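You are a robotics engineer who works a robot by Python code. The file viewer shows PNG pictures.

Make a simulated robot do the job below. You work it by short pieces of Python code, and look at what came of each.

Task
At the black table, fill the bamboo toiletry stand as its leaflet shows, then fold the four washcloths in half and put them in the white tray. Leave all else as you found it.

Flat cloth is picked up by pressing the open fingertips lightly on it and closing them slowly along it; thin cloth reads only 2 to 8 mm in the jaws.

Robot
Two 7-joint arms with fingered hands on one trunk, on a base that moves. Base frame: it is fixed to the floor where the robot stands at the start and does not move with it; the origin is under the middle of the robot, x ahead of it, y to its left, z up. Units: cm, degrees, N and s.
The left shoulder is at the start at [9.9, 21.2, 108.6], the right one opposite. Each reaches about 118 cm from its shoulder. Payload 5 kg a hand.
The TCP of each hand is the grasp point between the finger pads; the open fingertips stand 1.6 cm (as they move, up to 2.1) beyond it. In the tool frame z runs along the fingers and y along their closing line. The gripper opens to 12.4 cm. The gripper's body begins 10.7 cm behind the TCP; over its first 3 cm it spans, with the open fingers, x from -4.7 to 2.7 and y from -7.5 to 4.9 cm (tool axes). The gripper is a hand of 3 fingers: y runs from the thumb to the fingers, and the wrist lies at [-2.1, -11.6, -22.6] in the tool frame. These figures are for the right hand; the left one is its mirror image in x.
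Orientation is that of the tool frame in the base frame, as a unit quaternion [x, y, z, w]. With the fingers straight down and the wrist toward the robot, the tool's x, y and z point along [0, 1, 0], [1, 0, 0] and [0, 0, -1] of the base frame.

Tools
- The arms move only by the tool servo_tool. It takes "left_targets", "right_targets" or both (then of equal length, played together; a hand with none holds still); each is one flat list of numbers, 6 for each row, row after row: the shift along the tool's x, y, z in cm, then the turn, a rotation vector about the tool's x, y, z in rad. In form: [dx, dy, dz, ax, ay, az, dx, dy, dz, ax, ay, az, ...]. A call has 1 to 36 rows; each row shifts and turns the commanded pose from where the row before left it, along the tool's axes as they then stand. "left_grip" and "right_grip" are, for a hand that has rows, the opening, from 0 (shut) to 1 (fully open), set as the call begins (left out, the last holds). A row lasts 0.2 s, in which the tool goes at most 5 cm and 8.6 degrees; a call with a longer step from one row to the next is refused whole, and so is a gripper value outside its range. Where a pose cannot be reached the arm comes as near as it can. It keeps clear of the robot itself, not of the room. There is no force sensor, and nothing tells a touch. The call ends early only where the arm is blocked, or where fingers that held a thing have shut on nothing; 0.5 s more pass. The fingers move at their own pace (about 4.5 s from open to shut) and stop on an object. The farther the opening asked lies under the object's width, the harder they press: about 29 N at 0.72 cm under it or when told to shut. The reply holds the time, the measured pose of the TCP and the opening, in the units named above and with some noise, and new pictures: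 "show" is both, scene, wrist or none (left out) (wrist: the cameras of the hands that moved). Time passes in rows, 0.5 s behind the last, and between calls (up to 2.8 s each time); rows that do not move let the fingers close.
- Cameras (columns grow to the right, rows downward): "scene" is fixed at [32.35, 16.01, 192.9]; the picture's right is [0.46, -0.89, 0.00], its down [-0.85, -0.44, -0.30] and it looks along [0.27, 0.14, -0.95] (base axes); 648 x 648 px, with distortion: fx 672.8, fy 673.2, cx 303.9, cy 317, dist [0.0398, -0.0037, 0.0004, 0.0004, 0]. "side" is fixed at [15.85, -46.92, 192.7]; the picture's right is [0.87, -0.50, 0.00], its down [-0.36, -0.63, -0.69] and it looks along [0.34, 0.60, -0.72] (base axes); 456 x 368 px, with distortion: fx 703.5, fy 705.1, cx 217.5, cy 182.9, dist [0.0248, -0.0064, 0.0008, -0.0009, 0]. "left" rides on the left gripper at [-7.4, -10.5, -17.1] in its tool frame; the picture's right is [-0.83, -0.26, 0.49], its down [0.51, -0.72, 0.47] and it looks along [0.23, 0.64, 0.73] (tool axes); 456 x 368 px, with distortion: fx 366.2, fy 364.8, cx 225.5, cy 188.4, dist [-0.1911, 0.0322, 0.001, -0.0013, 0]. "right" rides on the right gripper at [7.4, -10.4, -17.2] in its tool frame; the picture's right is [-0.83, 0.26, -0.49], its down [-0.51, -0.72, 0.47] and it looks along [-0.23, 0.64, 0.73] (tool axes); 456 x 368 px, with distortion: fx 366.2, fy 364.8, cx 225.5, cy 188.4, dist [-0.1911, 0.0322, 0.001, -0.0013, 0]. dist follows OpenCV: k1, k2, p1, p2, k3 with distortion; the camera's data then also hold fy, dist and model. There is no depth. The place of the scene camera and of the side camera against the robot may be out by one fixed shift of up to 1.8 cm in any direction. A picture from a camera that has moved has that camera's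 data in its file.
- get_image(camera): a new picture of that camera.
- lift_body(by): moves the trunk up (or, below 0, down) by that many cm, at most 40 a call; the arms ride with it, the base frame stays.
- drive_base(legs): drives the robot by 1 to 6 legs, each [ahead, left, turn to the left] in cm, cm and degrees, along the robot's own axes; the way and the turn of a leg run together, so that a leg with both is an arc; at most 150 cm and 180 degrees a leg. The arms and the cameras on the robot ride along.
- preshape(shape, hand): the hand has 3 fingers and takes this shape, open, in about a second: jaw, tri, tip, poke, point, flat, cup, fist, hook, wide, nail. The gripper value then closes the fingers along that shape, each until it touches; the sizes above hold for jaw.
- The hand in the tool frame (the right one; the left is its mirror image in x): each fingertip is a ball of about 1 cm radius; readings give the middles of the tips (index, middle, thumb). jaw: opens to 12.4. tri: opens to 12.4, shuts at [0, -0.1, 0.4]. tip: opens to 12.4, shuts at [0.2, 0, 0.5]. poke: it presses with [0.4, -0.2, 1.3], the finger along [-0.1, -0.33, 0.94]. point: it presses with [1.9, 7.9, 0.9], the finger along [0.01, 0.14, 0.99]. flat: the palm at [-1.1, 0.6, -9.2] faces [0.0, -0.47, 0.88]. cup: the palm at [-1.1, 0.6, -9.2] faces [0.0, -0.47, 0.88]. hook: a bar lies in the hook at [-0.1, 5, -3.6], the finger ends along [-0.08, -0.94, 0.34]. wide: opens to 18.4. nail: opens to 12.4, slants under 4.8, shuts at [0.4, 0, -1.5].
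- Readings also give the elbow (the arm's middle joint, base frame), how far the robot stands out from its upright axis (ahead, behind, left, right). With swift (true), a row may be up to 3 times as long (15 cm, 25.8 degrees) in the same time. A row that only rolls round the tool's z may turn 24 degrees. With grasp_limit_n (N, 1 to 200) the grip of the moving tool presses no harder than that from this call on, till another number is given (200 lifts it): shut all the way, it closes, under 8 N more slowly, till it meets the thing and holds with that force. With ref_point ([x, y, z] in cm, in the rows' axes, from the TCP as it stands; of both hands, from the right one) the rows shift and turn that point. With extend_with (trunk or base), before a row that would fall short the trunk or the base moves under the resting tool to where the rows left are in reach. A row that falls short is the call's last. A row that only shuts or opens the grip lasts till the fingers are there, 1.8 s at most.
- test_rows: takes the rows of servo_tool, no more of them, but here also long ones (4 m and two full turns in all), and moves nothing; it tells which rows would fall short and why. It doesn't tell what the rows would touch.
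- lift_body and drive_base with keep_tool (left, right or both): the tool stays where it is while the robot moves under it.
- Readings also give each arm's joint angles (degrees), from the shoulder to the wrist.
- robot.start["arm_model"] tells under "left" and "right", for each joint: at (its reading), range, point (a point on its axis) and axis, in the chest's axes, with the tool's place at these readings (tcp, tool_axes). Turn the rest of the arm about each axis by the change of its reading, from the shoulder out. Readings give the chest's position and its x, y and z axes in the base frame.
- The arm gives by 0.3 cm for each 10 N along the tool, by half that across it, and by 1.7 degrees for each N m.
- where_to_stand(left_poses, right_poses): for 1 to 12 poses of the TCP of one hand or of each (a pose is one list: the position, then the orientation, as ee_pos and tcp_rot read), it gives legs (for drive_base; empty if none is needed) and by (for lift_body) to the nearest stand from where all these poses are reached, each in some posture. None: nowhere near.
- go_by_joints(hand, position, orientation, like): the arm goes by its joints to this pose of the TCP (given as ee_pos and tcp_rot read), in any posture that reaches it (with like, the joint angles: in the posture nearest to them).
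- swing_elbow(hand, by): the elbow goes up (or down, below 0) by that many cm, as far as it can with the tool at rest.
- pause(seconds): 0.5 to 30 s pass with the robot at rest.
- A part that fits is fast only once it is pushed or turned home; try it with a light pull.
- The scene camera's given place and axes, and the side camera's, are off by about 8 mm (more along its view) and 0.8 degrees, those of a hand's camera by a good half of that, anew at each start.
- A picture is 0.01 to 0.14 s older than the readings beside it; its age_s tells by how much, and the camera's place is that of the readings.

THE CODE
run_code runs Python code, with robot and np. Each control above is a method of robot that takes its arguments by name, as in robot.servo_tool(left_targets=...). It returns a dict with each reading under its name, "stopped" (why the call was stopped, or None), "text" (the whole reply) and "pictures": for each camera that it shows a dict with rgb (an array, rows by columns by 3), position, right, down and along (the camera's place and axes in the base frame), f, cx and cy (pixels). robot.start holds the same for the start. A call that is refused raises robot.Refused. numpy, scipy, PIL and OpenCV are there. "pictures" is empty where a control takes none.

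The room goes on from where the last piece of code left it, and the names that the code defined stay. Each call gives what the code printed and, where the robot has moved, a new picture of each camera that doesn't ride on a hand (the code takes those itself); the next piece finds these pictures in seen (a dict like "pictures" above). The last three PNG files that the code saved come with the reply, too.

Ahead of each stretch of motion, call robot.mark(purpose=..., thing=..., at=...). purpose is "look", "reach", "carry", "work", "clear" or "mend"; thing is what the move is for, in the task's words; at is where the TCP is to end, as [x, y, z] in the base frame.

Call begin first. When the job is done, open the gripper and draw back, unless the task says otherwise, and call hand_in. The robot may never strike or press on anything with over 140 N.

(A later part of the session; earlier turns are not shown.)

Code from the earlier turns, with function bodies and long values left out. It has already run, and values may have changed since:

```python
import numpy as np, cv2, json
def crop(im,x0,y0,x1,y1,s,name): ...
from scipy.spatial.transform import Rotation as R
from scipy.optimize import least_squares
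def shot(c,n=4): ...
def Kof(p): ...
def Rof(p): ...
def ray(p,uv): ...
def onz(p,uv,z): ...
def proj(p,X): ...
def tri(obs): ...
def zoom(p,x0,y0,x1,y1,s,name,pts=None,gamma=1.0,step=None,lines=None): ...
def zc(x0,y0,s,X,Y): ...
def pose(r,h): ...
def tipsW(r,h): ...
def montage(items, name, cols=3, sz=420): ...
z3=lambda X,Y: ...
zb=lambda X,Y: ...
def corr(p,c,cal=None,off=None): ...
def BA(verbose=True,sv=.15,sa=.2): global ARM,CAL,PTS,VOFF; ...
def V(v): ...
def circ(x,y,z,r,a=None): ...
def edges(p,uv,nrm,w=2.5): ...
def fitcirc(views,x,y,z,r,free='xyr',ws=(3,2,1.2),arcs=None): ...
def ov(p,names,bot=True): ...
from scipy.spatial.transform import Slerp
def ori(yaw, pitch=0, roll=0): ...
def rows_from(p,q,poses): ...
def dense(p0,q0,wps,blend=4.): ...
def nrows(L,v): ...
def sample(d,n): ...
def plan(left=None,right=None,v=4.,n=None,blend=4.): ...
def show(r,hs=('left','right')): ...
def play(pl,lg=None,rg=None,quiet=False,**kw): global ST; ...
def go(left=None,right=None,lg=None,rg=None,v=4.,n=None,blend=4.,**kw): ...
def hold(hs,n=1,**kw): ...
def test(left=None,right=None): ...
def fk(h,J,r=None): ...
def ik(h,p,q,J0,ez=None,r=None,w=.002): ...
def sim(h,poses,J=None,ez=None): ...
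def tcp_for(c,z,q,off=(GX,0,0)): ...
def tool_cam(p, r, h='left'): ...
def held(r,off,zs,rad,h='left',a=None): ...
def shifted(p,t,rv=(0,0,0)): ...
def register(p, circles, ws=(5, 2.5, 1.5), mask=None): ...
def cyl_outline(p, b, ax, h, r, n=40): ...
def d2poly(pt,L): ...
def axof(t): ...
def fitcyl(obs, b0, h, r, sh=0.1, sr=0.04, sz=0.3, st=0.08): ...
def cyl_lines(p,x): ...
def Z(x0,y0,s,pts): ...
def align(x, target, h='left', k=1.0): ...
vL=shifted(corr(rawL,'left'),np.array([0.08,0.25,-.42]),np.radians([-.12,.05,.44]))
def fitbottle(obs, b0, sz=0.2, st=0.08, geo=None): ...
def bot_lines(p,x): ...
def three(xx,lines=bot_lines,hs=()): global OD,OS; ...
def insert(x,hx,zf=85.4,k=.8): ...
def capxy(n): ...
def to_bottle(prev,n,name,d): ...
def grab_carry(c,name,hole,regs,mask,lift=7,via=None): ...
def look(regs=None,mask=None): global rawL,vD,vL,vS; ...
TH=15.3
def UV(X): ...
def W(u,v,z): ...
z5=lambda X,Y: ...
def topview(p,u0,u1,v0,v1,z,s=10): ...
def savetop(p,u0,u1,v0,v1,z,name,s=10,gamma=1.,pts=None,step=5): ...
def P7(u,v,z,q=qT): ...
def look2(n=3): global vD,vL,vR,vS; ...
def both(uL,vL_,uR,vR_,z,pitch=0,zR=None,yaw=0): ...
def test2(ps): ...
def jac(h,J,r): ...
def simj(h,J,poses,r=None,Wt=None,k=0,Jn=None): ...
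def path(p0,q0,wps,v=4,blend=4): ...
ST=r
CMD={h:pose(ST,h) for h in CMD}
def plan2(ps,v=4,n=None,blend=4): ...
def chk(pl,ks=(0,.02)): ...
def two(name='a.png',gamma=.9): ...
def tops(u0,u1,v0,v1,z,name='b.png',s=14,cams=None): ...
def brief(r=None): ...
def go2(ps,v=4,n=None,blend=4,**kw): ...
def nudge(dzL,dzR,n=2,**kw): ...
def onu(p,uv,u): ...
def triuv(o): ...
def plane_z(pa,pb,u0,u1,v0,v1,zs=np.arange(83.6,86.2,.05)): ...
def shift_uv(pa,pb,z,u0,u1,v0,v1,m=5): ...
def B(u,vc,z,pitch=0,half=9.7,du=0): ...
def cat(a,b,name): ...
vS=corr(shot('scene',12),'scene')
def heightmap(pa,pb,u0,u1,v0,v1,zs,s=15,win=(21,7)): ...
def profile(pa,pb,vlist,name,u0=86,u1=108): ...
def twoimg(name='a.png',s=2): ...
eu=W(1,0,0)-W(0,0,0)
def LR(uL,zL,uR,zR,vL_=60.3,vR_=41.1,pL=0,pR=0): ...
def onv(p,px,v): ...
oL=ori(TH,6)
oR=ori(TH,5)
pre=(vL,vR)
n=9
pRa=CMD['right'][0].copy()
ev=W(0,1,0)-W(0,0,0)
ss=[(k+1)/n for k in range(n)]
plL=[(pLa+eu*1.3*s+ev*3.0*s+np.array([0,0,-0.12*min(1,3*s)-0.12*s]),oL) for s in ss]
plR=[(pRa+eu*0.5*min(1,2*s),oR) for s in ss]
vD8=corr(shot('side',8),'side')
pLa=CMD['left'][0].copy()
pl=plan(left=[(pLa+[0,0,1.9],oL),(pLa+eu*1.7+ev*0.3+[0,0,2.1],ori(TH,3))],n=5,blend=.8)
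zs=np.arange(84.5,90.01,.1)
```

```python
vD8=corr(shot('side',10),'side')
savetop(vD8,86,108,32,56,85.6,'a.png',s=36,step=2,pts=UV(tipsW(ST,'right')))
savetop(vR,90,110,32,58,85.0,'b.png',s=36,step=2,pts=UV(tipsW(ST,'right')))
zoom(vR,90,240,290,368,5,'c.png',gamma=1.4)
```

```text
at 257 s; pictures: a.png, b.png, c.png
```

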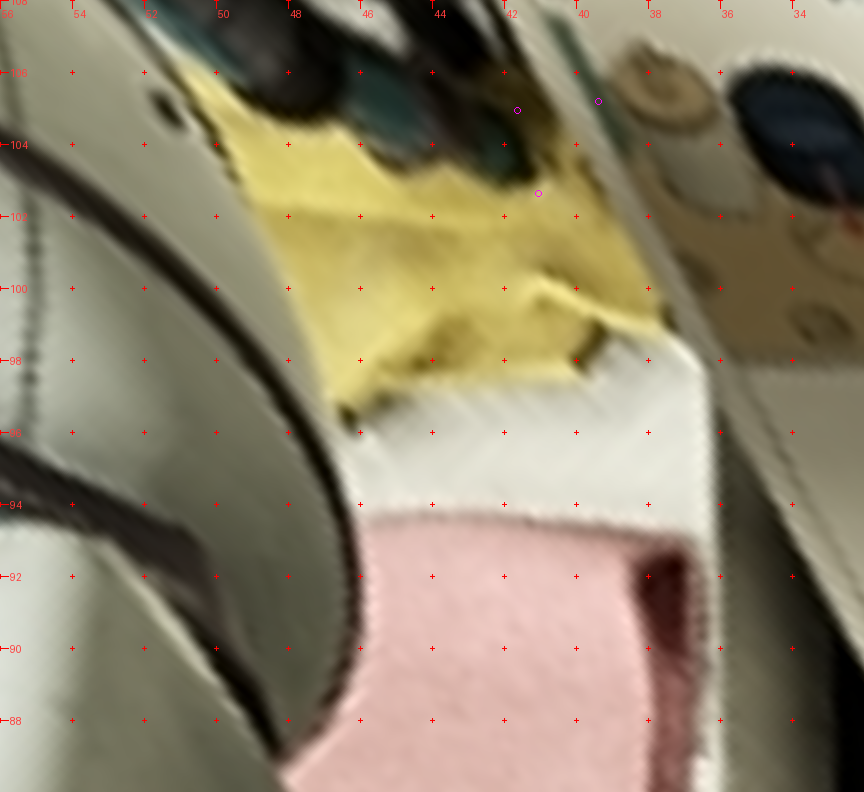

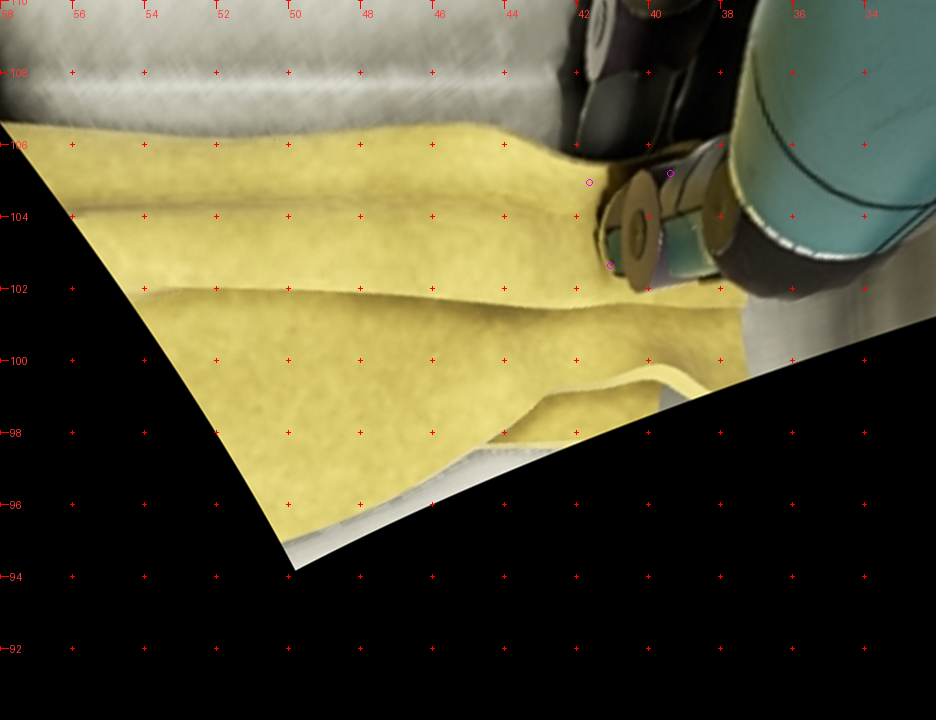

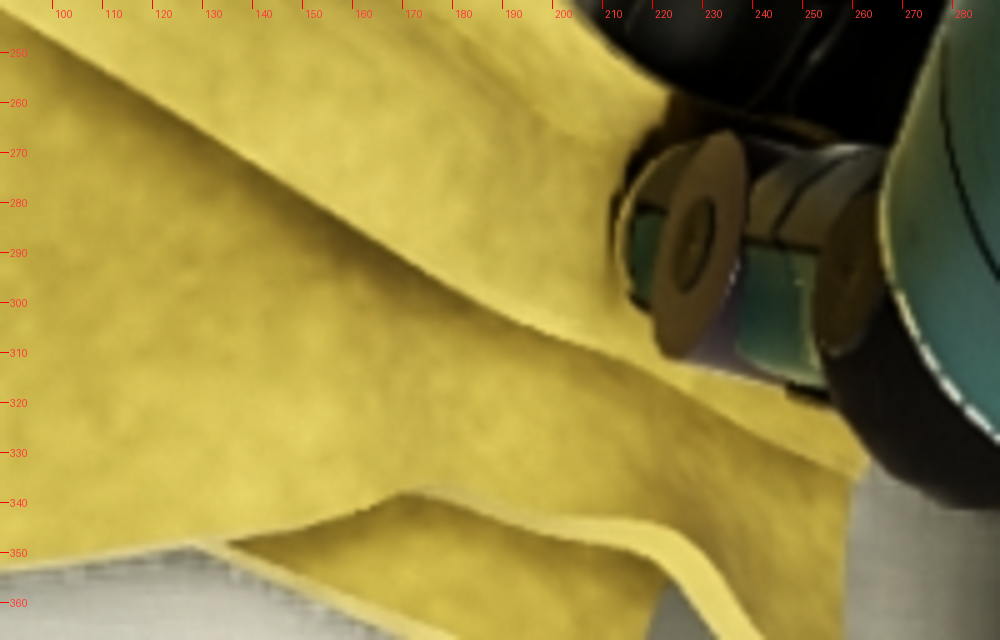

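```python
SAG={'left':np.array([-.3,-.12,.41]),'right':np.array([0,-.15,.63])}
def span(h,th,fi):
    # th, fi: wanted (u,v,z) of thumb tip and of the middle between the two fingertips -> pose, opening
    th=np.array(th,float);fi=np.array(fi,float);sx=.37 if h=='left' else -.37
    def res(x):
        q=ori(TH+x[3],x[4]);p=W(x[0],x[1],x[2]);w=x[5]
        a=p+q.apply([0,-(w/2+1.07),.38]);b=p+q.apply([sx,w/2+.97,.49])
        return np.r_[np.r_[UV(a),a[2]]-th,np.r_[UV(b),b[2]]-fi]
    x=least_squares(res,np.r_[(th+fi)/2,0,0,3]).x
    c=x[:3]-SAG[h]
    return (W(*c),ori(TH+x[3],x[4])),x[5],x.round(1)
SL,wL,xL=span('left',(98.8,62.7,86.3),(102.9,61.6,87.0));print(xL)
SR,wR,xR=span('right',(99.7,41.8,85.75),(103.9,41.4,86.8));print(xR)
up=lambda P,dz:(P[0]+[0,0,dz],P[1])
pR0=CMD['right']
plR=[pR0]*3+plan(right=[up(pR0,1.5),up(SR,1.9),SR],n=9,blend=.8)['right']
plL=plan(left=[up(SL,2.2),SL],n=12,blend=.8)['left']
pl={'left':plL,'right':plR};print(chk(pl,ks=(.02,)))
```

```text
[100.8  62.   87.1 -20.   10.9   2.2]
[101.7  41.8  86.7  -0.4  15.5   2.3]
12 every row is in reach
left 
left 0.02 end J [ 56.   7. -53.  64.  19. -49.  28.] err 0.0 end elbow [52. 97.] 107.0 lowest [52. 97.] 107.0
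right 0.02 end J [ 55.  41. -60.  74.  23. -39.  49.] err 0.0 end elbow [45. 22.] 113.0 lowest [45. 22.] 113.0
True
at 257 s; pictures: scene, side
```

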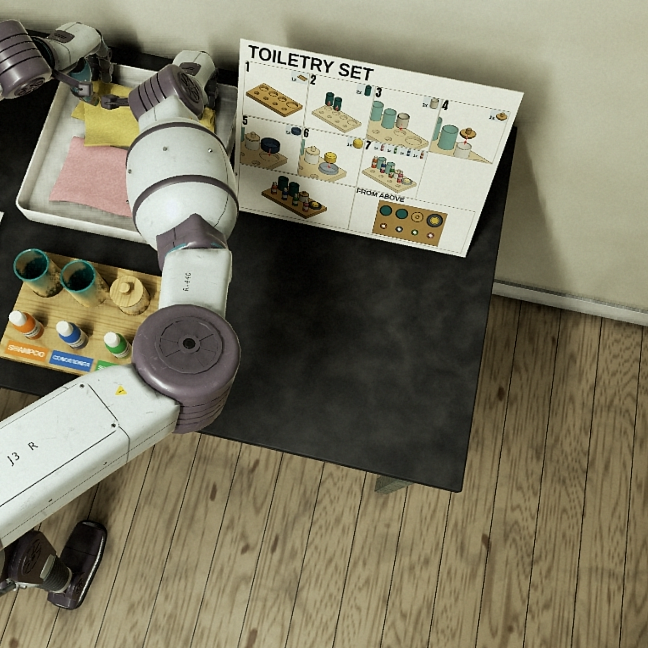

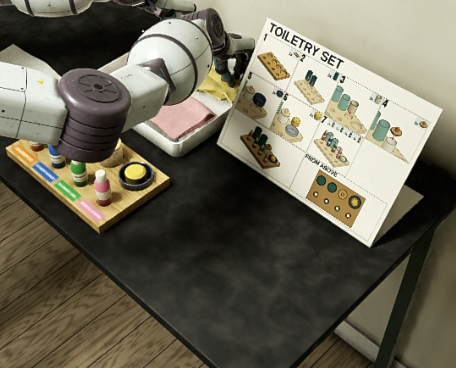

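```python
robot.mark(purpose='mend',thing='yellow washcloth',at=list(W(101,52,86.9).round(1)))
plR=[pR0]*3+plan(right=[(pR0[0]+[0,0,2.0],ori(TH,9)),up(SR,2.3),SR],n=10,blend=.8)['right']
plL=plan(left=[up(SL,2.2),SL],n=13,blend=.8)['left']
r=play({'left':plL,'right':plR},lg=wL,rg=wR+.3,quiet=True,grasp_limit_n=13);brief()
def tips():
    for h in('left','right'):
        T=tipsW(ST,h);print(h,np.c_[UV(T),T[:,2]].round(2).tolist())
tips()
look2(5);twoimg();pre=(vL,vR)
tops(88,110,48,68,86,'b.png',s=36,cams=(vS,vL))
savetop(vR,88,110,32,58,85.0,'c.png',s=36,step=2,pts=UV(tipsW(ST,'right')))
```

```text
left uvz [100.67  61.96] 87.16 errz 0.48 rot [-0.  -0.  -0.3] w 2.34 tips [[-0.85, 2.03, 0.49], [1.48, 2.06, 0.53], [-0.06, -2.13, 0.28]] elbow [54. 99.] 109.39 J [ 59.  10. -61.  65.  23. -48.  34.]
right uvz [101.71  41.73] 87.0 errz 0.92 rot [ 0.  -0.3 -0.2] w 2.42 tips [[0.82, 2.24, 0.5], [-1.51, 2.24, 0.5], [-0.02, -2.19, 0.39]] elbow [46. 21.] 117.09 J [ 62.  43. -72.  75.  24. -37.  58.]
left [[102.33, 60.44, 87.06], [103.17, 62.61, 87.03], [98.74, 62.62, 86.48]]
right [[104.01, 42.53, 87.13], [103.98, 40.2, 87.13], [99.7, 41.73, 86.03]]
at 260 s; pictures: scene, side, a.png, b.png, c.png
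```

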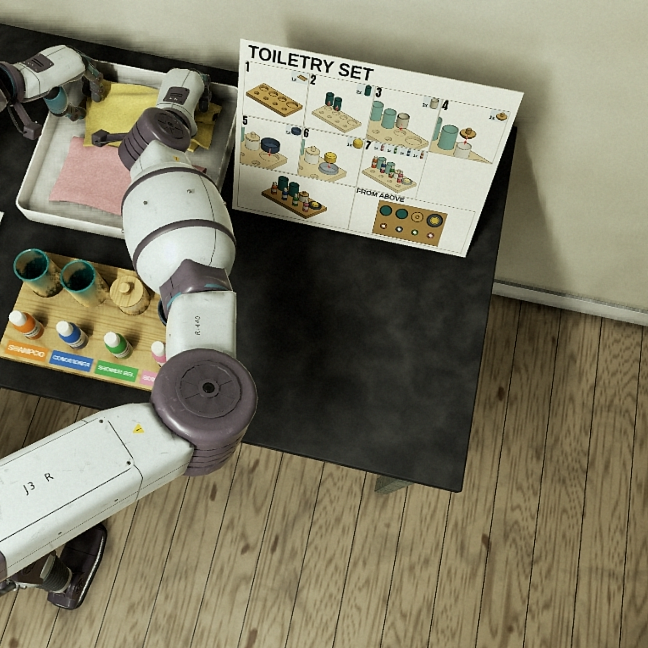

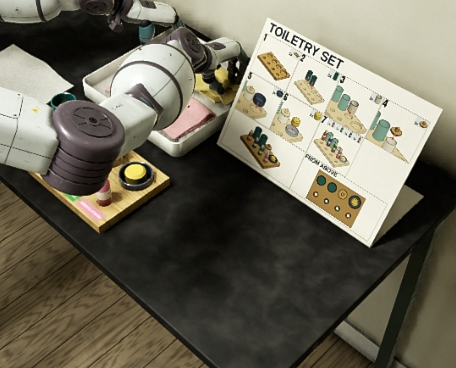

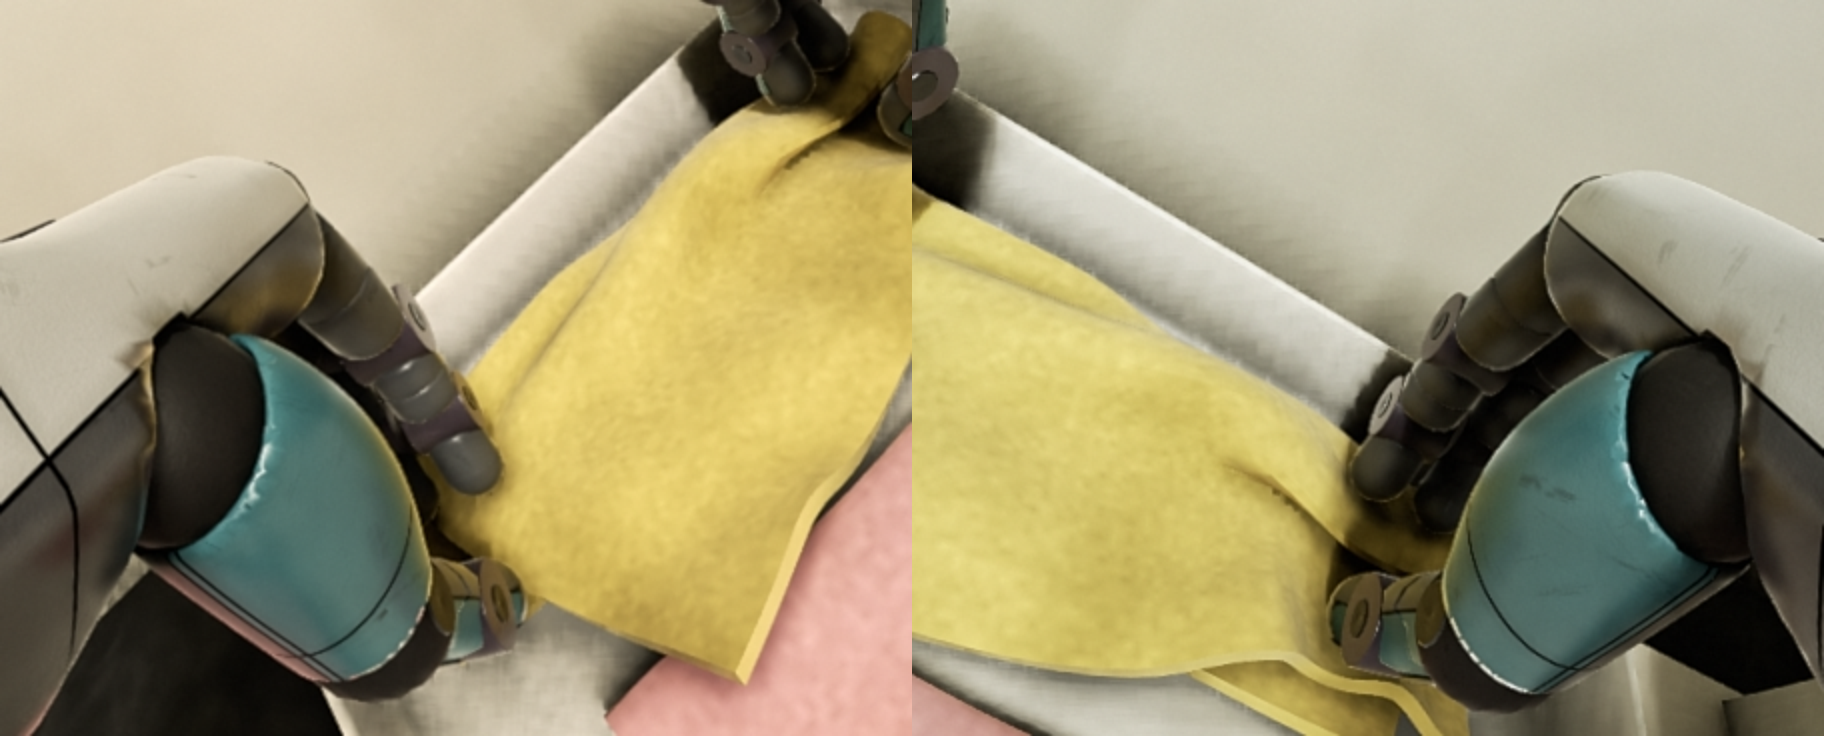

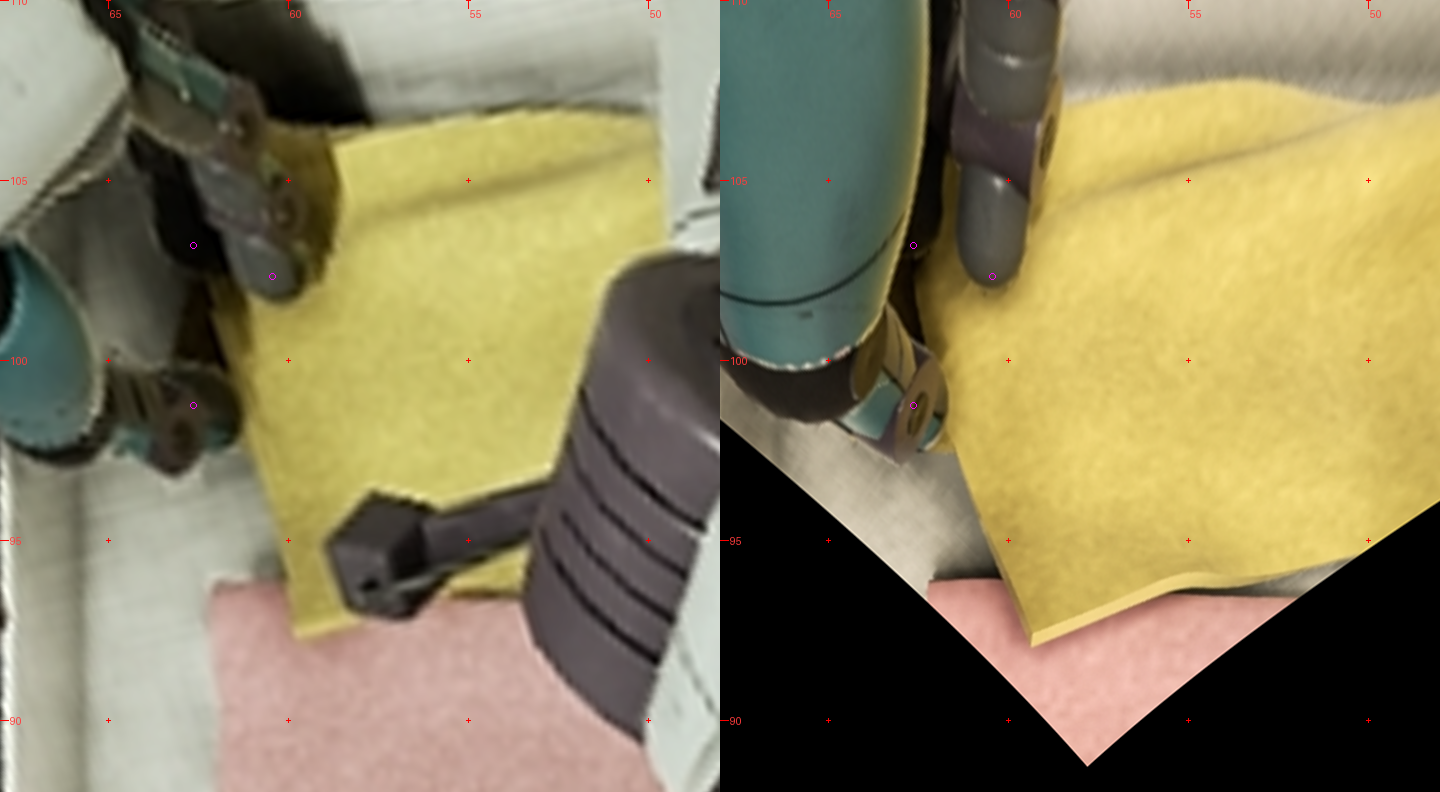

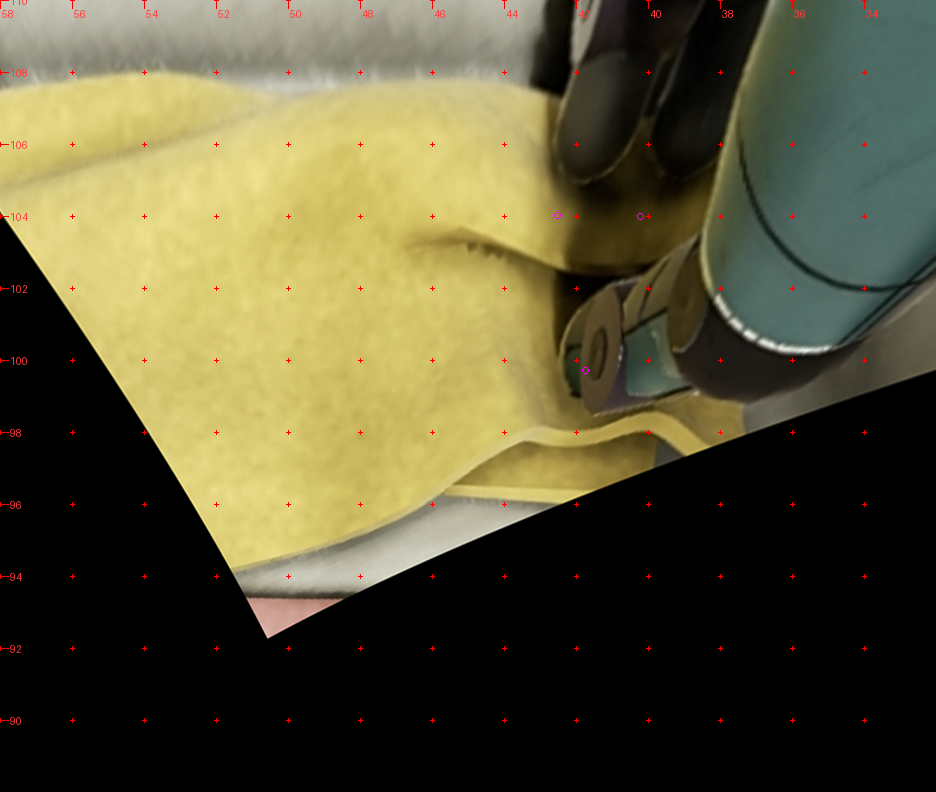

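```python
SL1,wL1,x=span('left',(96.6,62.1,86.12),(102.9,61.6,86.85));print(x)
SR1,wR1,x=span('right',(98.0,41.7,85.78),(104.3,41.4,86.5));print(x)
SL0=span('left',(98.75,62.65,86.12),(102.9,61.6,86.85))[0]
def lin(a,b,n):
    sl=Slerp([0,1],R.concatenate([a[1],b[1]]));return [(a[0]+(b[0]-a[0])*s,sl(s)) for s in np.arange(1,n+1)/n]
r=play({'left':[SL0]},quiet=True)
pl={'left':lin(SL0,SL1,4),'right':lin(CMD['right'],SR1,4)}
r=play(pl,lg=wL1,rg=wR1,quiet=True);brief();tips()
look2(5);twoimg()
tops(88,110,48,68,86,'b.png',s=36,cams=(vS,vL))
savetop(vR,88,110,32,58,85.0,'c.png',s=36,step=2,pts=UV(tipsW(ST,'right')))
print(shift_uv(pre[0],vL,86,96,101,53,58))
```

```text
[99.7 61.7 86.9 -7.9  7.6  4.3]
[101.1  41.7  86.6   0.6   7.5   4.3]
left uvz [99.73 61.66] 87.05 errz 0.54 rot [-0.2 -0.1 -0.3] w 2.94 tips [[-0.88, 2.2, 0.34], [1.5, 2.38, 0.37], [-0.11, -2.23, 0.26]] elbow [53. 96.] 108.6 J [ 58.   7. -58.  65.  14. -58.  46.]
right uvz [101.22  41.66] 86.67 errz 0.72 rot [-0.1 -0.4 -0.1] w 3.04 tips [[0.78, 2.04, 0.39], [-1.48, 2.26, 0.38], [0.07, -2.41, 0.12]] elbow [48. 22.] 118.99 J [ 67.  42. -76.  72.  38. -40.  47.]
left [[101.8, 60.47, 87.01], [102.32, 62.8, 87.0], [97.56, 61.86, 86.49]]
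right [[103.29, 42.46, 86.56], [103.53, 40.2, 86.61], [98.85, 41.7, 86.22]]
(-1.67, -0.17, 0.53)
at 263 s; pictures: scene, side, a.png, b.png, c.png
```

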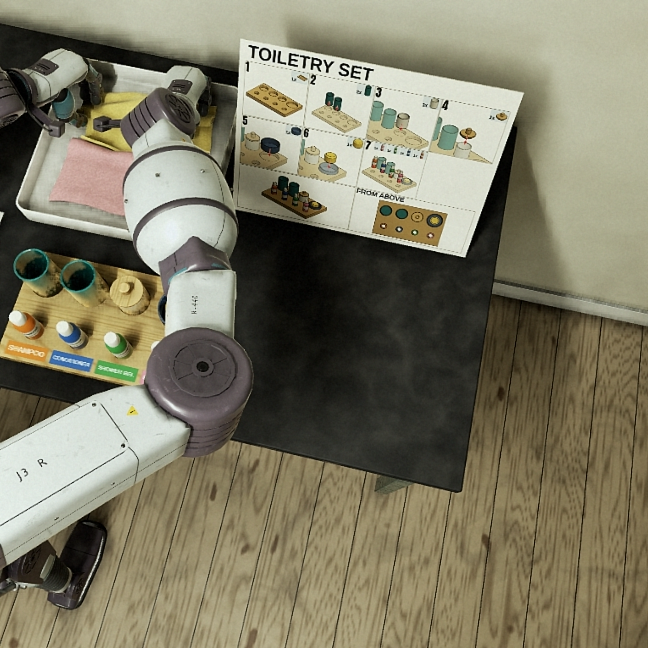

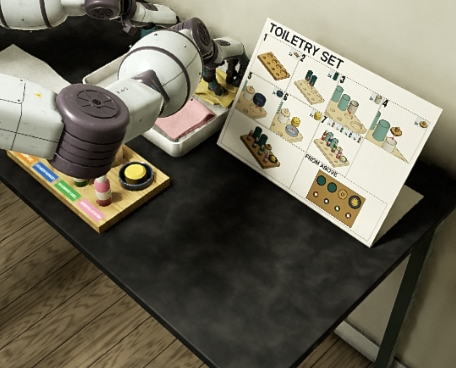

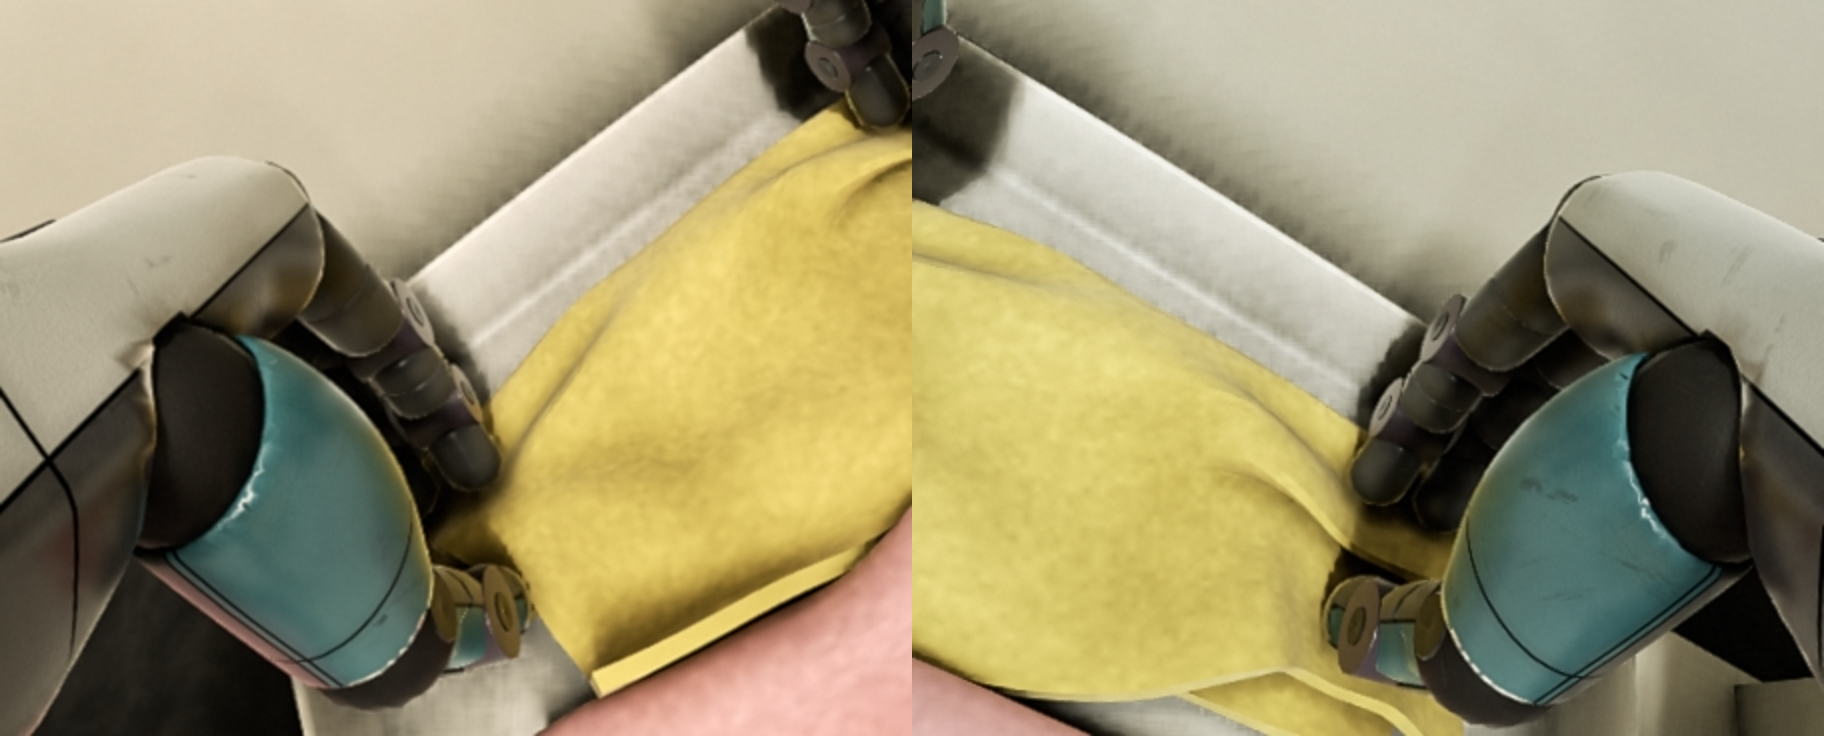

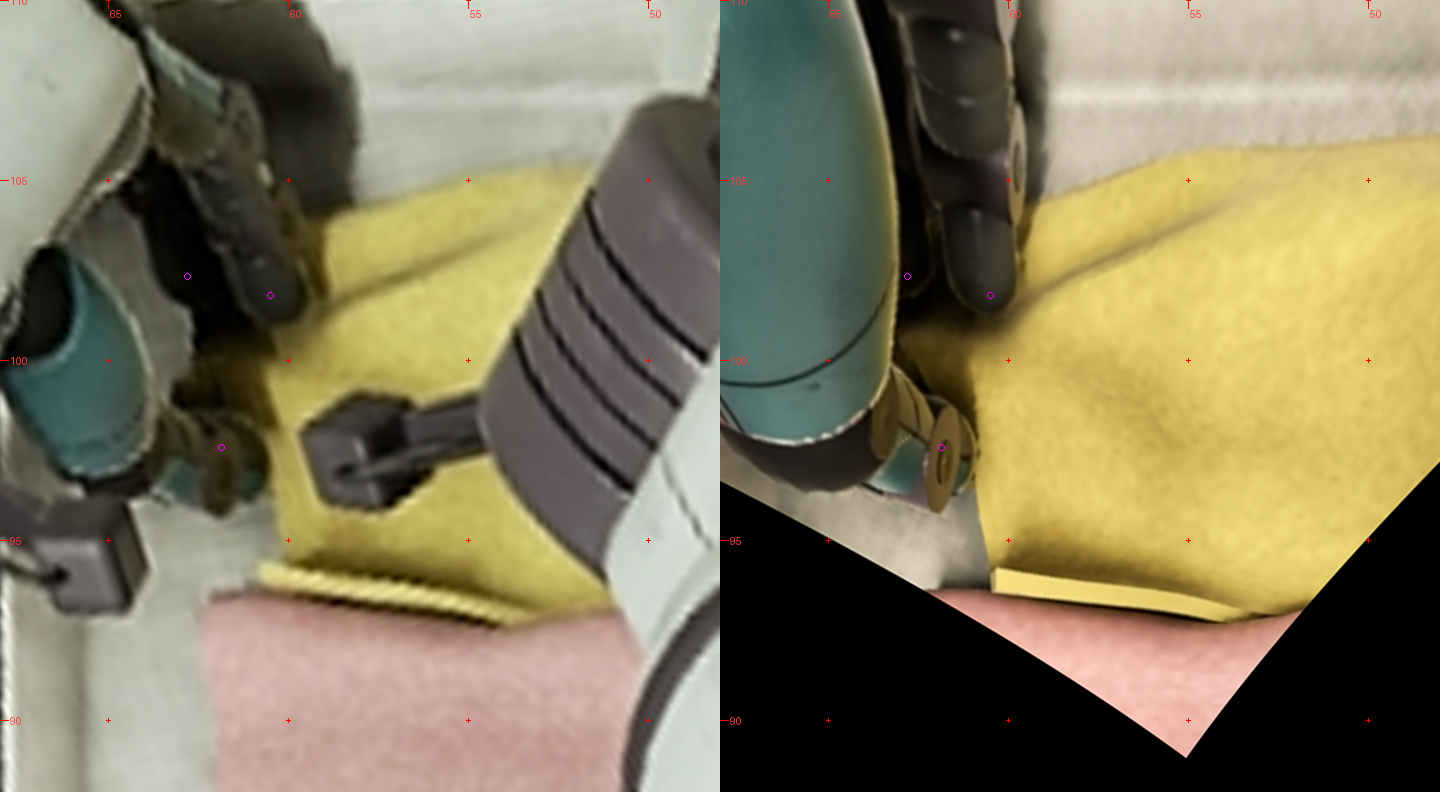

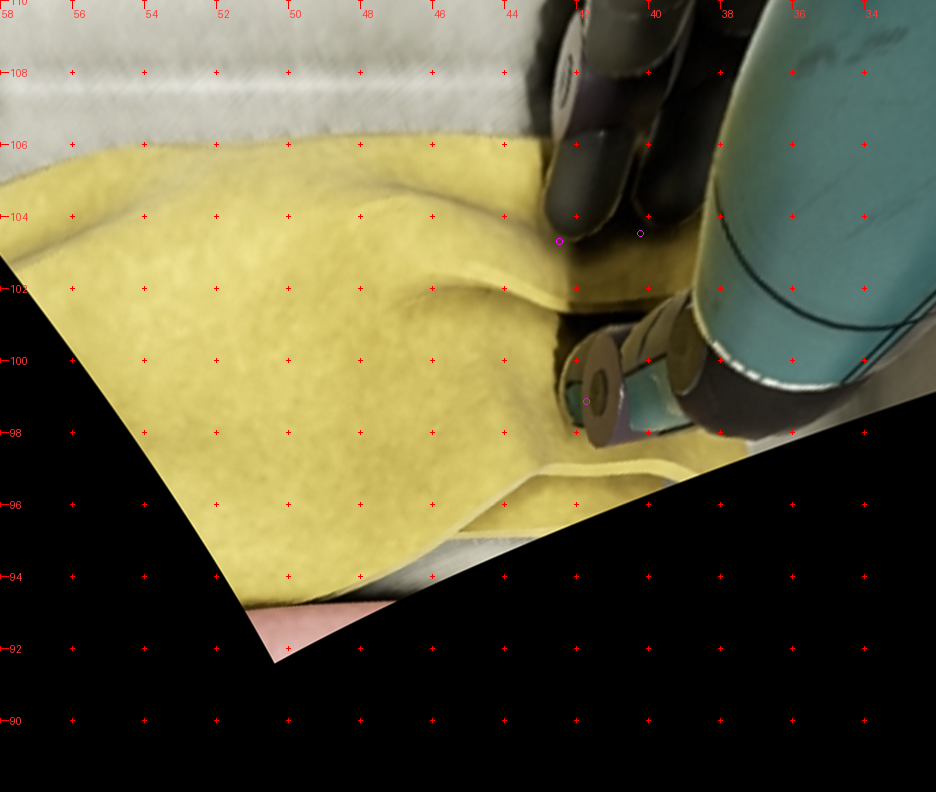

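```python
print(ST['text'][:900])
zoom(vL,180,170,340,368,5,'a.png',gamma=.5)
zoom(vS,50,70,150,170,9,'b.png',gamma=.6)
vD8=corr(shot('side',8),'side');zoom(vD8,170,50,250,125,12,'c.png')
```

```text
time: 263.1
left_ee_pos: [79.92, 85.79, 87.05]
left_tcp_rot: [0.66, 0.748, 0.049, 0.046]
left_gripper_width: 2.94
left_shape: jaw
left_fingertips: [[-0.88, 2.2, 0.34], [1.5, 2.38, 0.37], [-0.11, -2.23, 0.26]]
left_joint angles: [58.0, 6.6, -58.4, 64.9, 13.8, -58.2, 46.1]
left_elbow: [26.0, 106.5, 108.6]
right_ee_pos: [86.64, 66.89, 86.67]
right_tcp_rot: [0.601, 0.796, 0.054, 0.043]
right_gripper_width: 3.04
right_shape: jaw
right_fingertips: [[0.78, 2.04, 0.39], [-1.48, 2.26, 0.38], [0.07, -2.41, 0.12]]
right_joint angles: [66.8, 42.3, -76.1, 72.2, 38.4, -39.9, 47.1]
right_elbow: [40.6, 33.41, 118.99]
left joints allow a turn about the tool's z of: [90.0, -80.0]
right joints allow a turn about the tool's z of: [120.0, -20.0]
trunk travel left (down, up): [-56.0, 0.3]
robot x, y, heading: [-5.27, 73.82, 15.2]
stands out: [94.0, 26.0, 33.0, 59.0]
chest position: [-6.49, 73.17, 137.91]
ches
at 263 s; pictures: a.png, b.png, c.png
```

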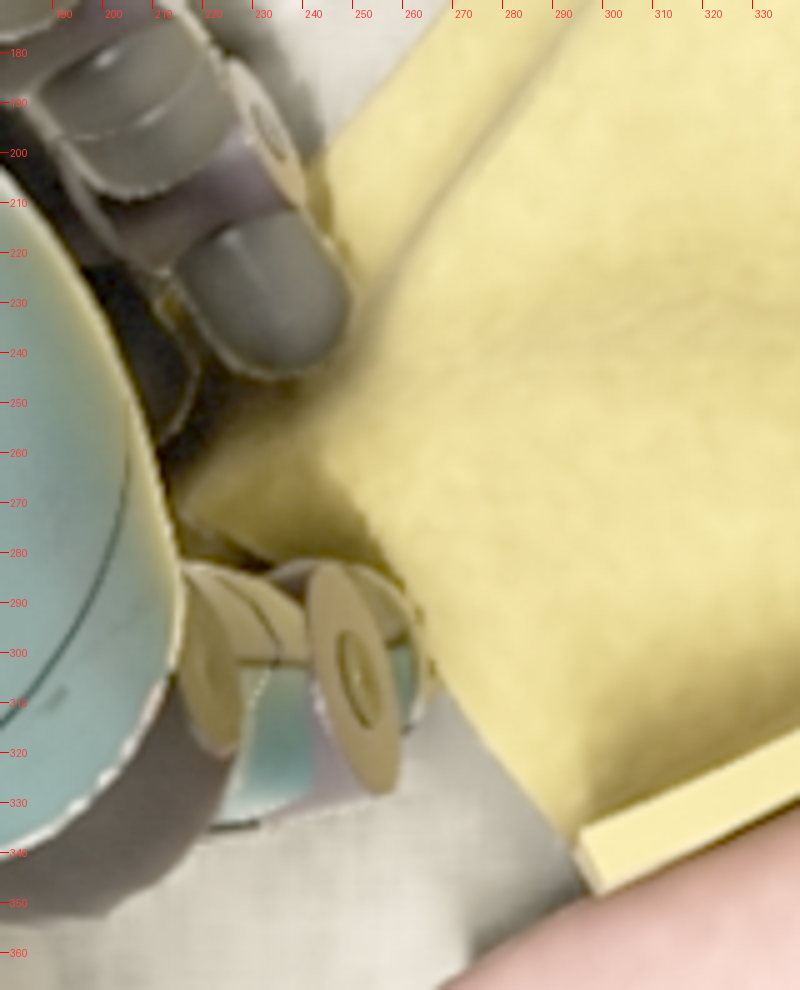

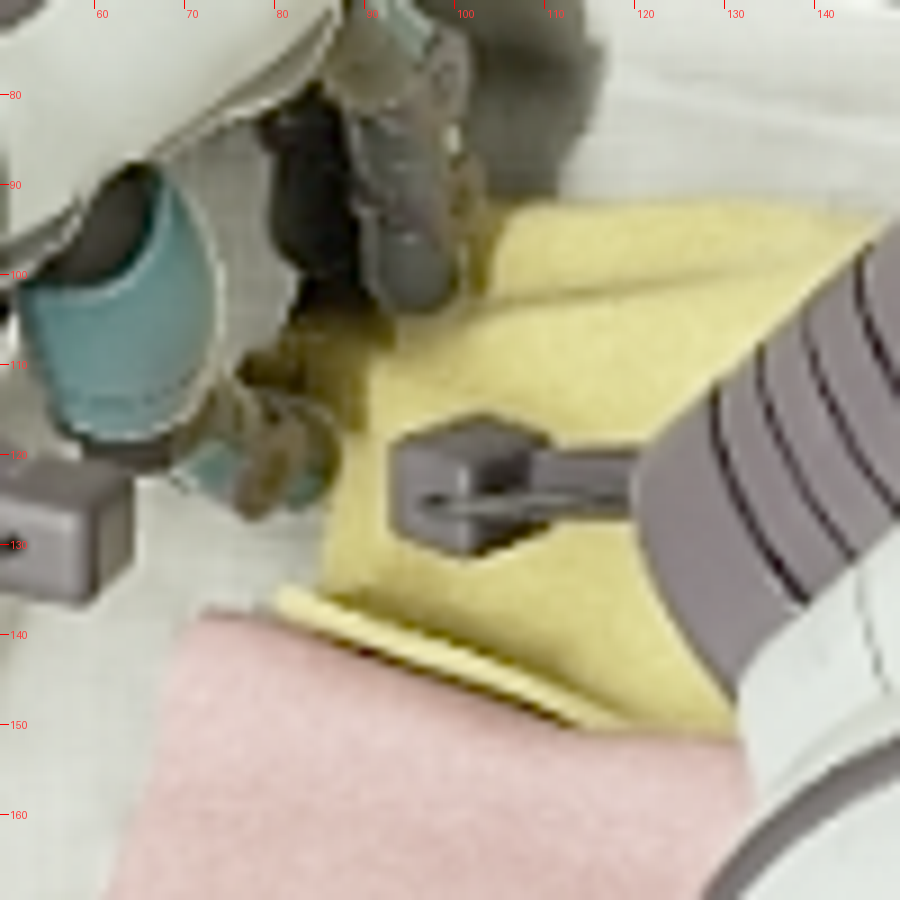

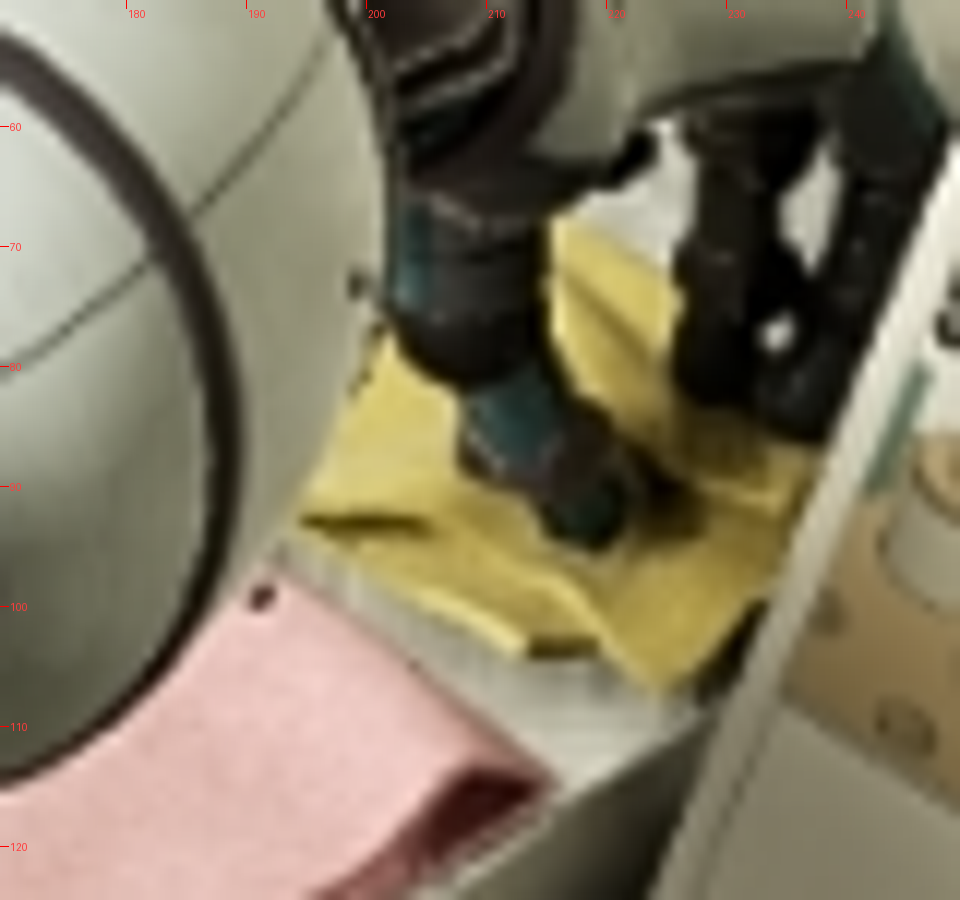

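```python
pre=(vL,vR)
La=span('left',(96.55,62.1,86.2),(102.9,61.6,87.2))[0];Ra=span('right',(98.0,41.7,85.8),(104.3,41.4,87.1))[0]
Lb,wLb,x=span('left',(94.6,61.6,86.2),(104.0,61.6,87.2));print(x)
Rb,wRb,x=span('right',(96.6,41.7,85.8),(104.8,41.4,86.9));print(x)
r=play({'left':lin(CMD['left'],La,2),'right':lin(CMD['right'],Ra,2)},quiet=True,grasp_limit_n=200);brief();tips()
look2(5);twoimg()
tops(88,110,48,68,86,'b.png',s=36,cams=(vS,vL))
savetop(vR,88,110,32,58,85.0,'c.png',s=36,step=2,pts=UV(tipsW(ST,'right')))
print(shift_uv(pre[0],vL,86,96,101,53,58))
```

```text
[99.3 61.4 87.1 -2.3  6.7  7.4]
[100.7  41.7  86.8   0.5   8.4   6.2]
left uvz [99.63 61.71] 87.1 errz 0.37 rot [-0.2  0.1 -0.3] w 2.9 tips [[-0.87, 2.26, 0.39], [1.49, 2.34, 0.58], [0.07, -2.39, 0.36]] elbow [53. 97.] 108.29 J [ 58.   8. -60.  66.  12. -57.  48.]
right uvz [101.03  41.69] 86.9 errz 0.64 rot [-0.1 -0.3 -0.1] w 2.48 tips [[0.8, 1.97, 0.49], [-1.46, 2.06, 0.52], [-0.03, -2.42, 0.3]] elbow [46. 21.] 117.91 J [ 64.  44. -74.  75.  30. -37.  53.]
left [[101.78, 60.52, 87.1], [102.23, 62.84, 86.92], [97.37, 62.1, 86.34]]
right [[103.05, 42.51, 86.86], [103.17, 40.25, 86.86], [98.74, 41.63, 86.07]]
(0.0, 0.03, 0.91)
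at 264 s; pictures: scene, side, a.png, b.png, c.png
```

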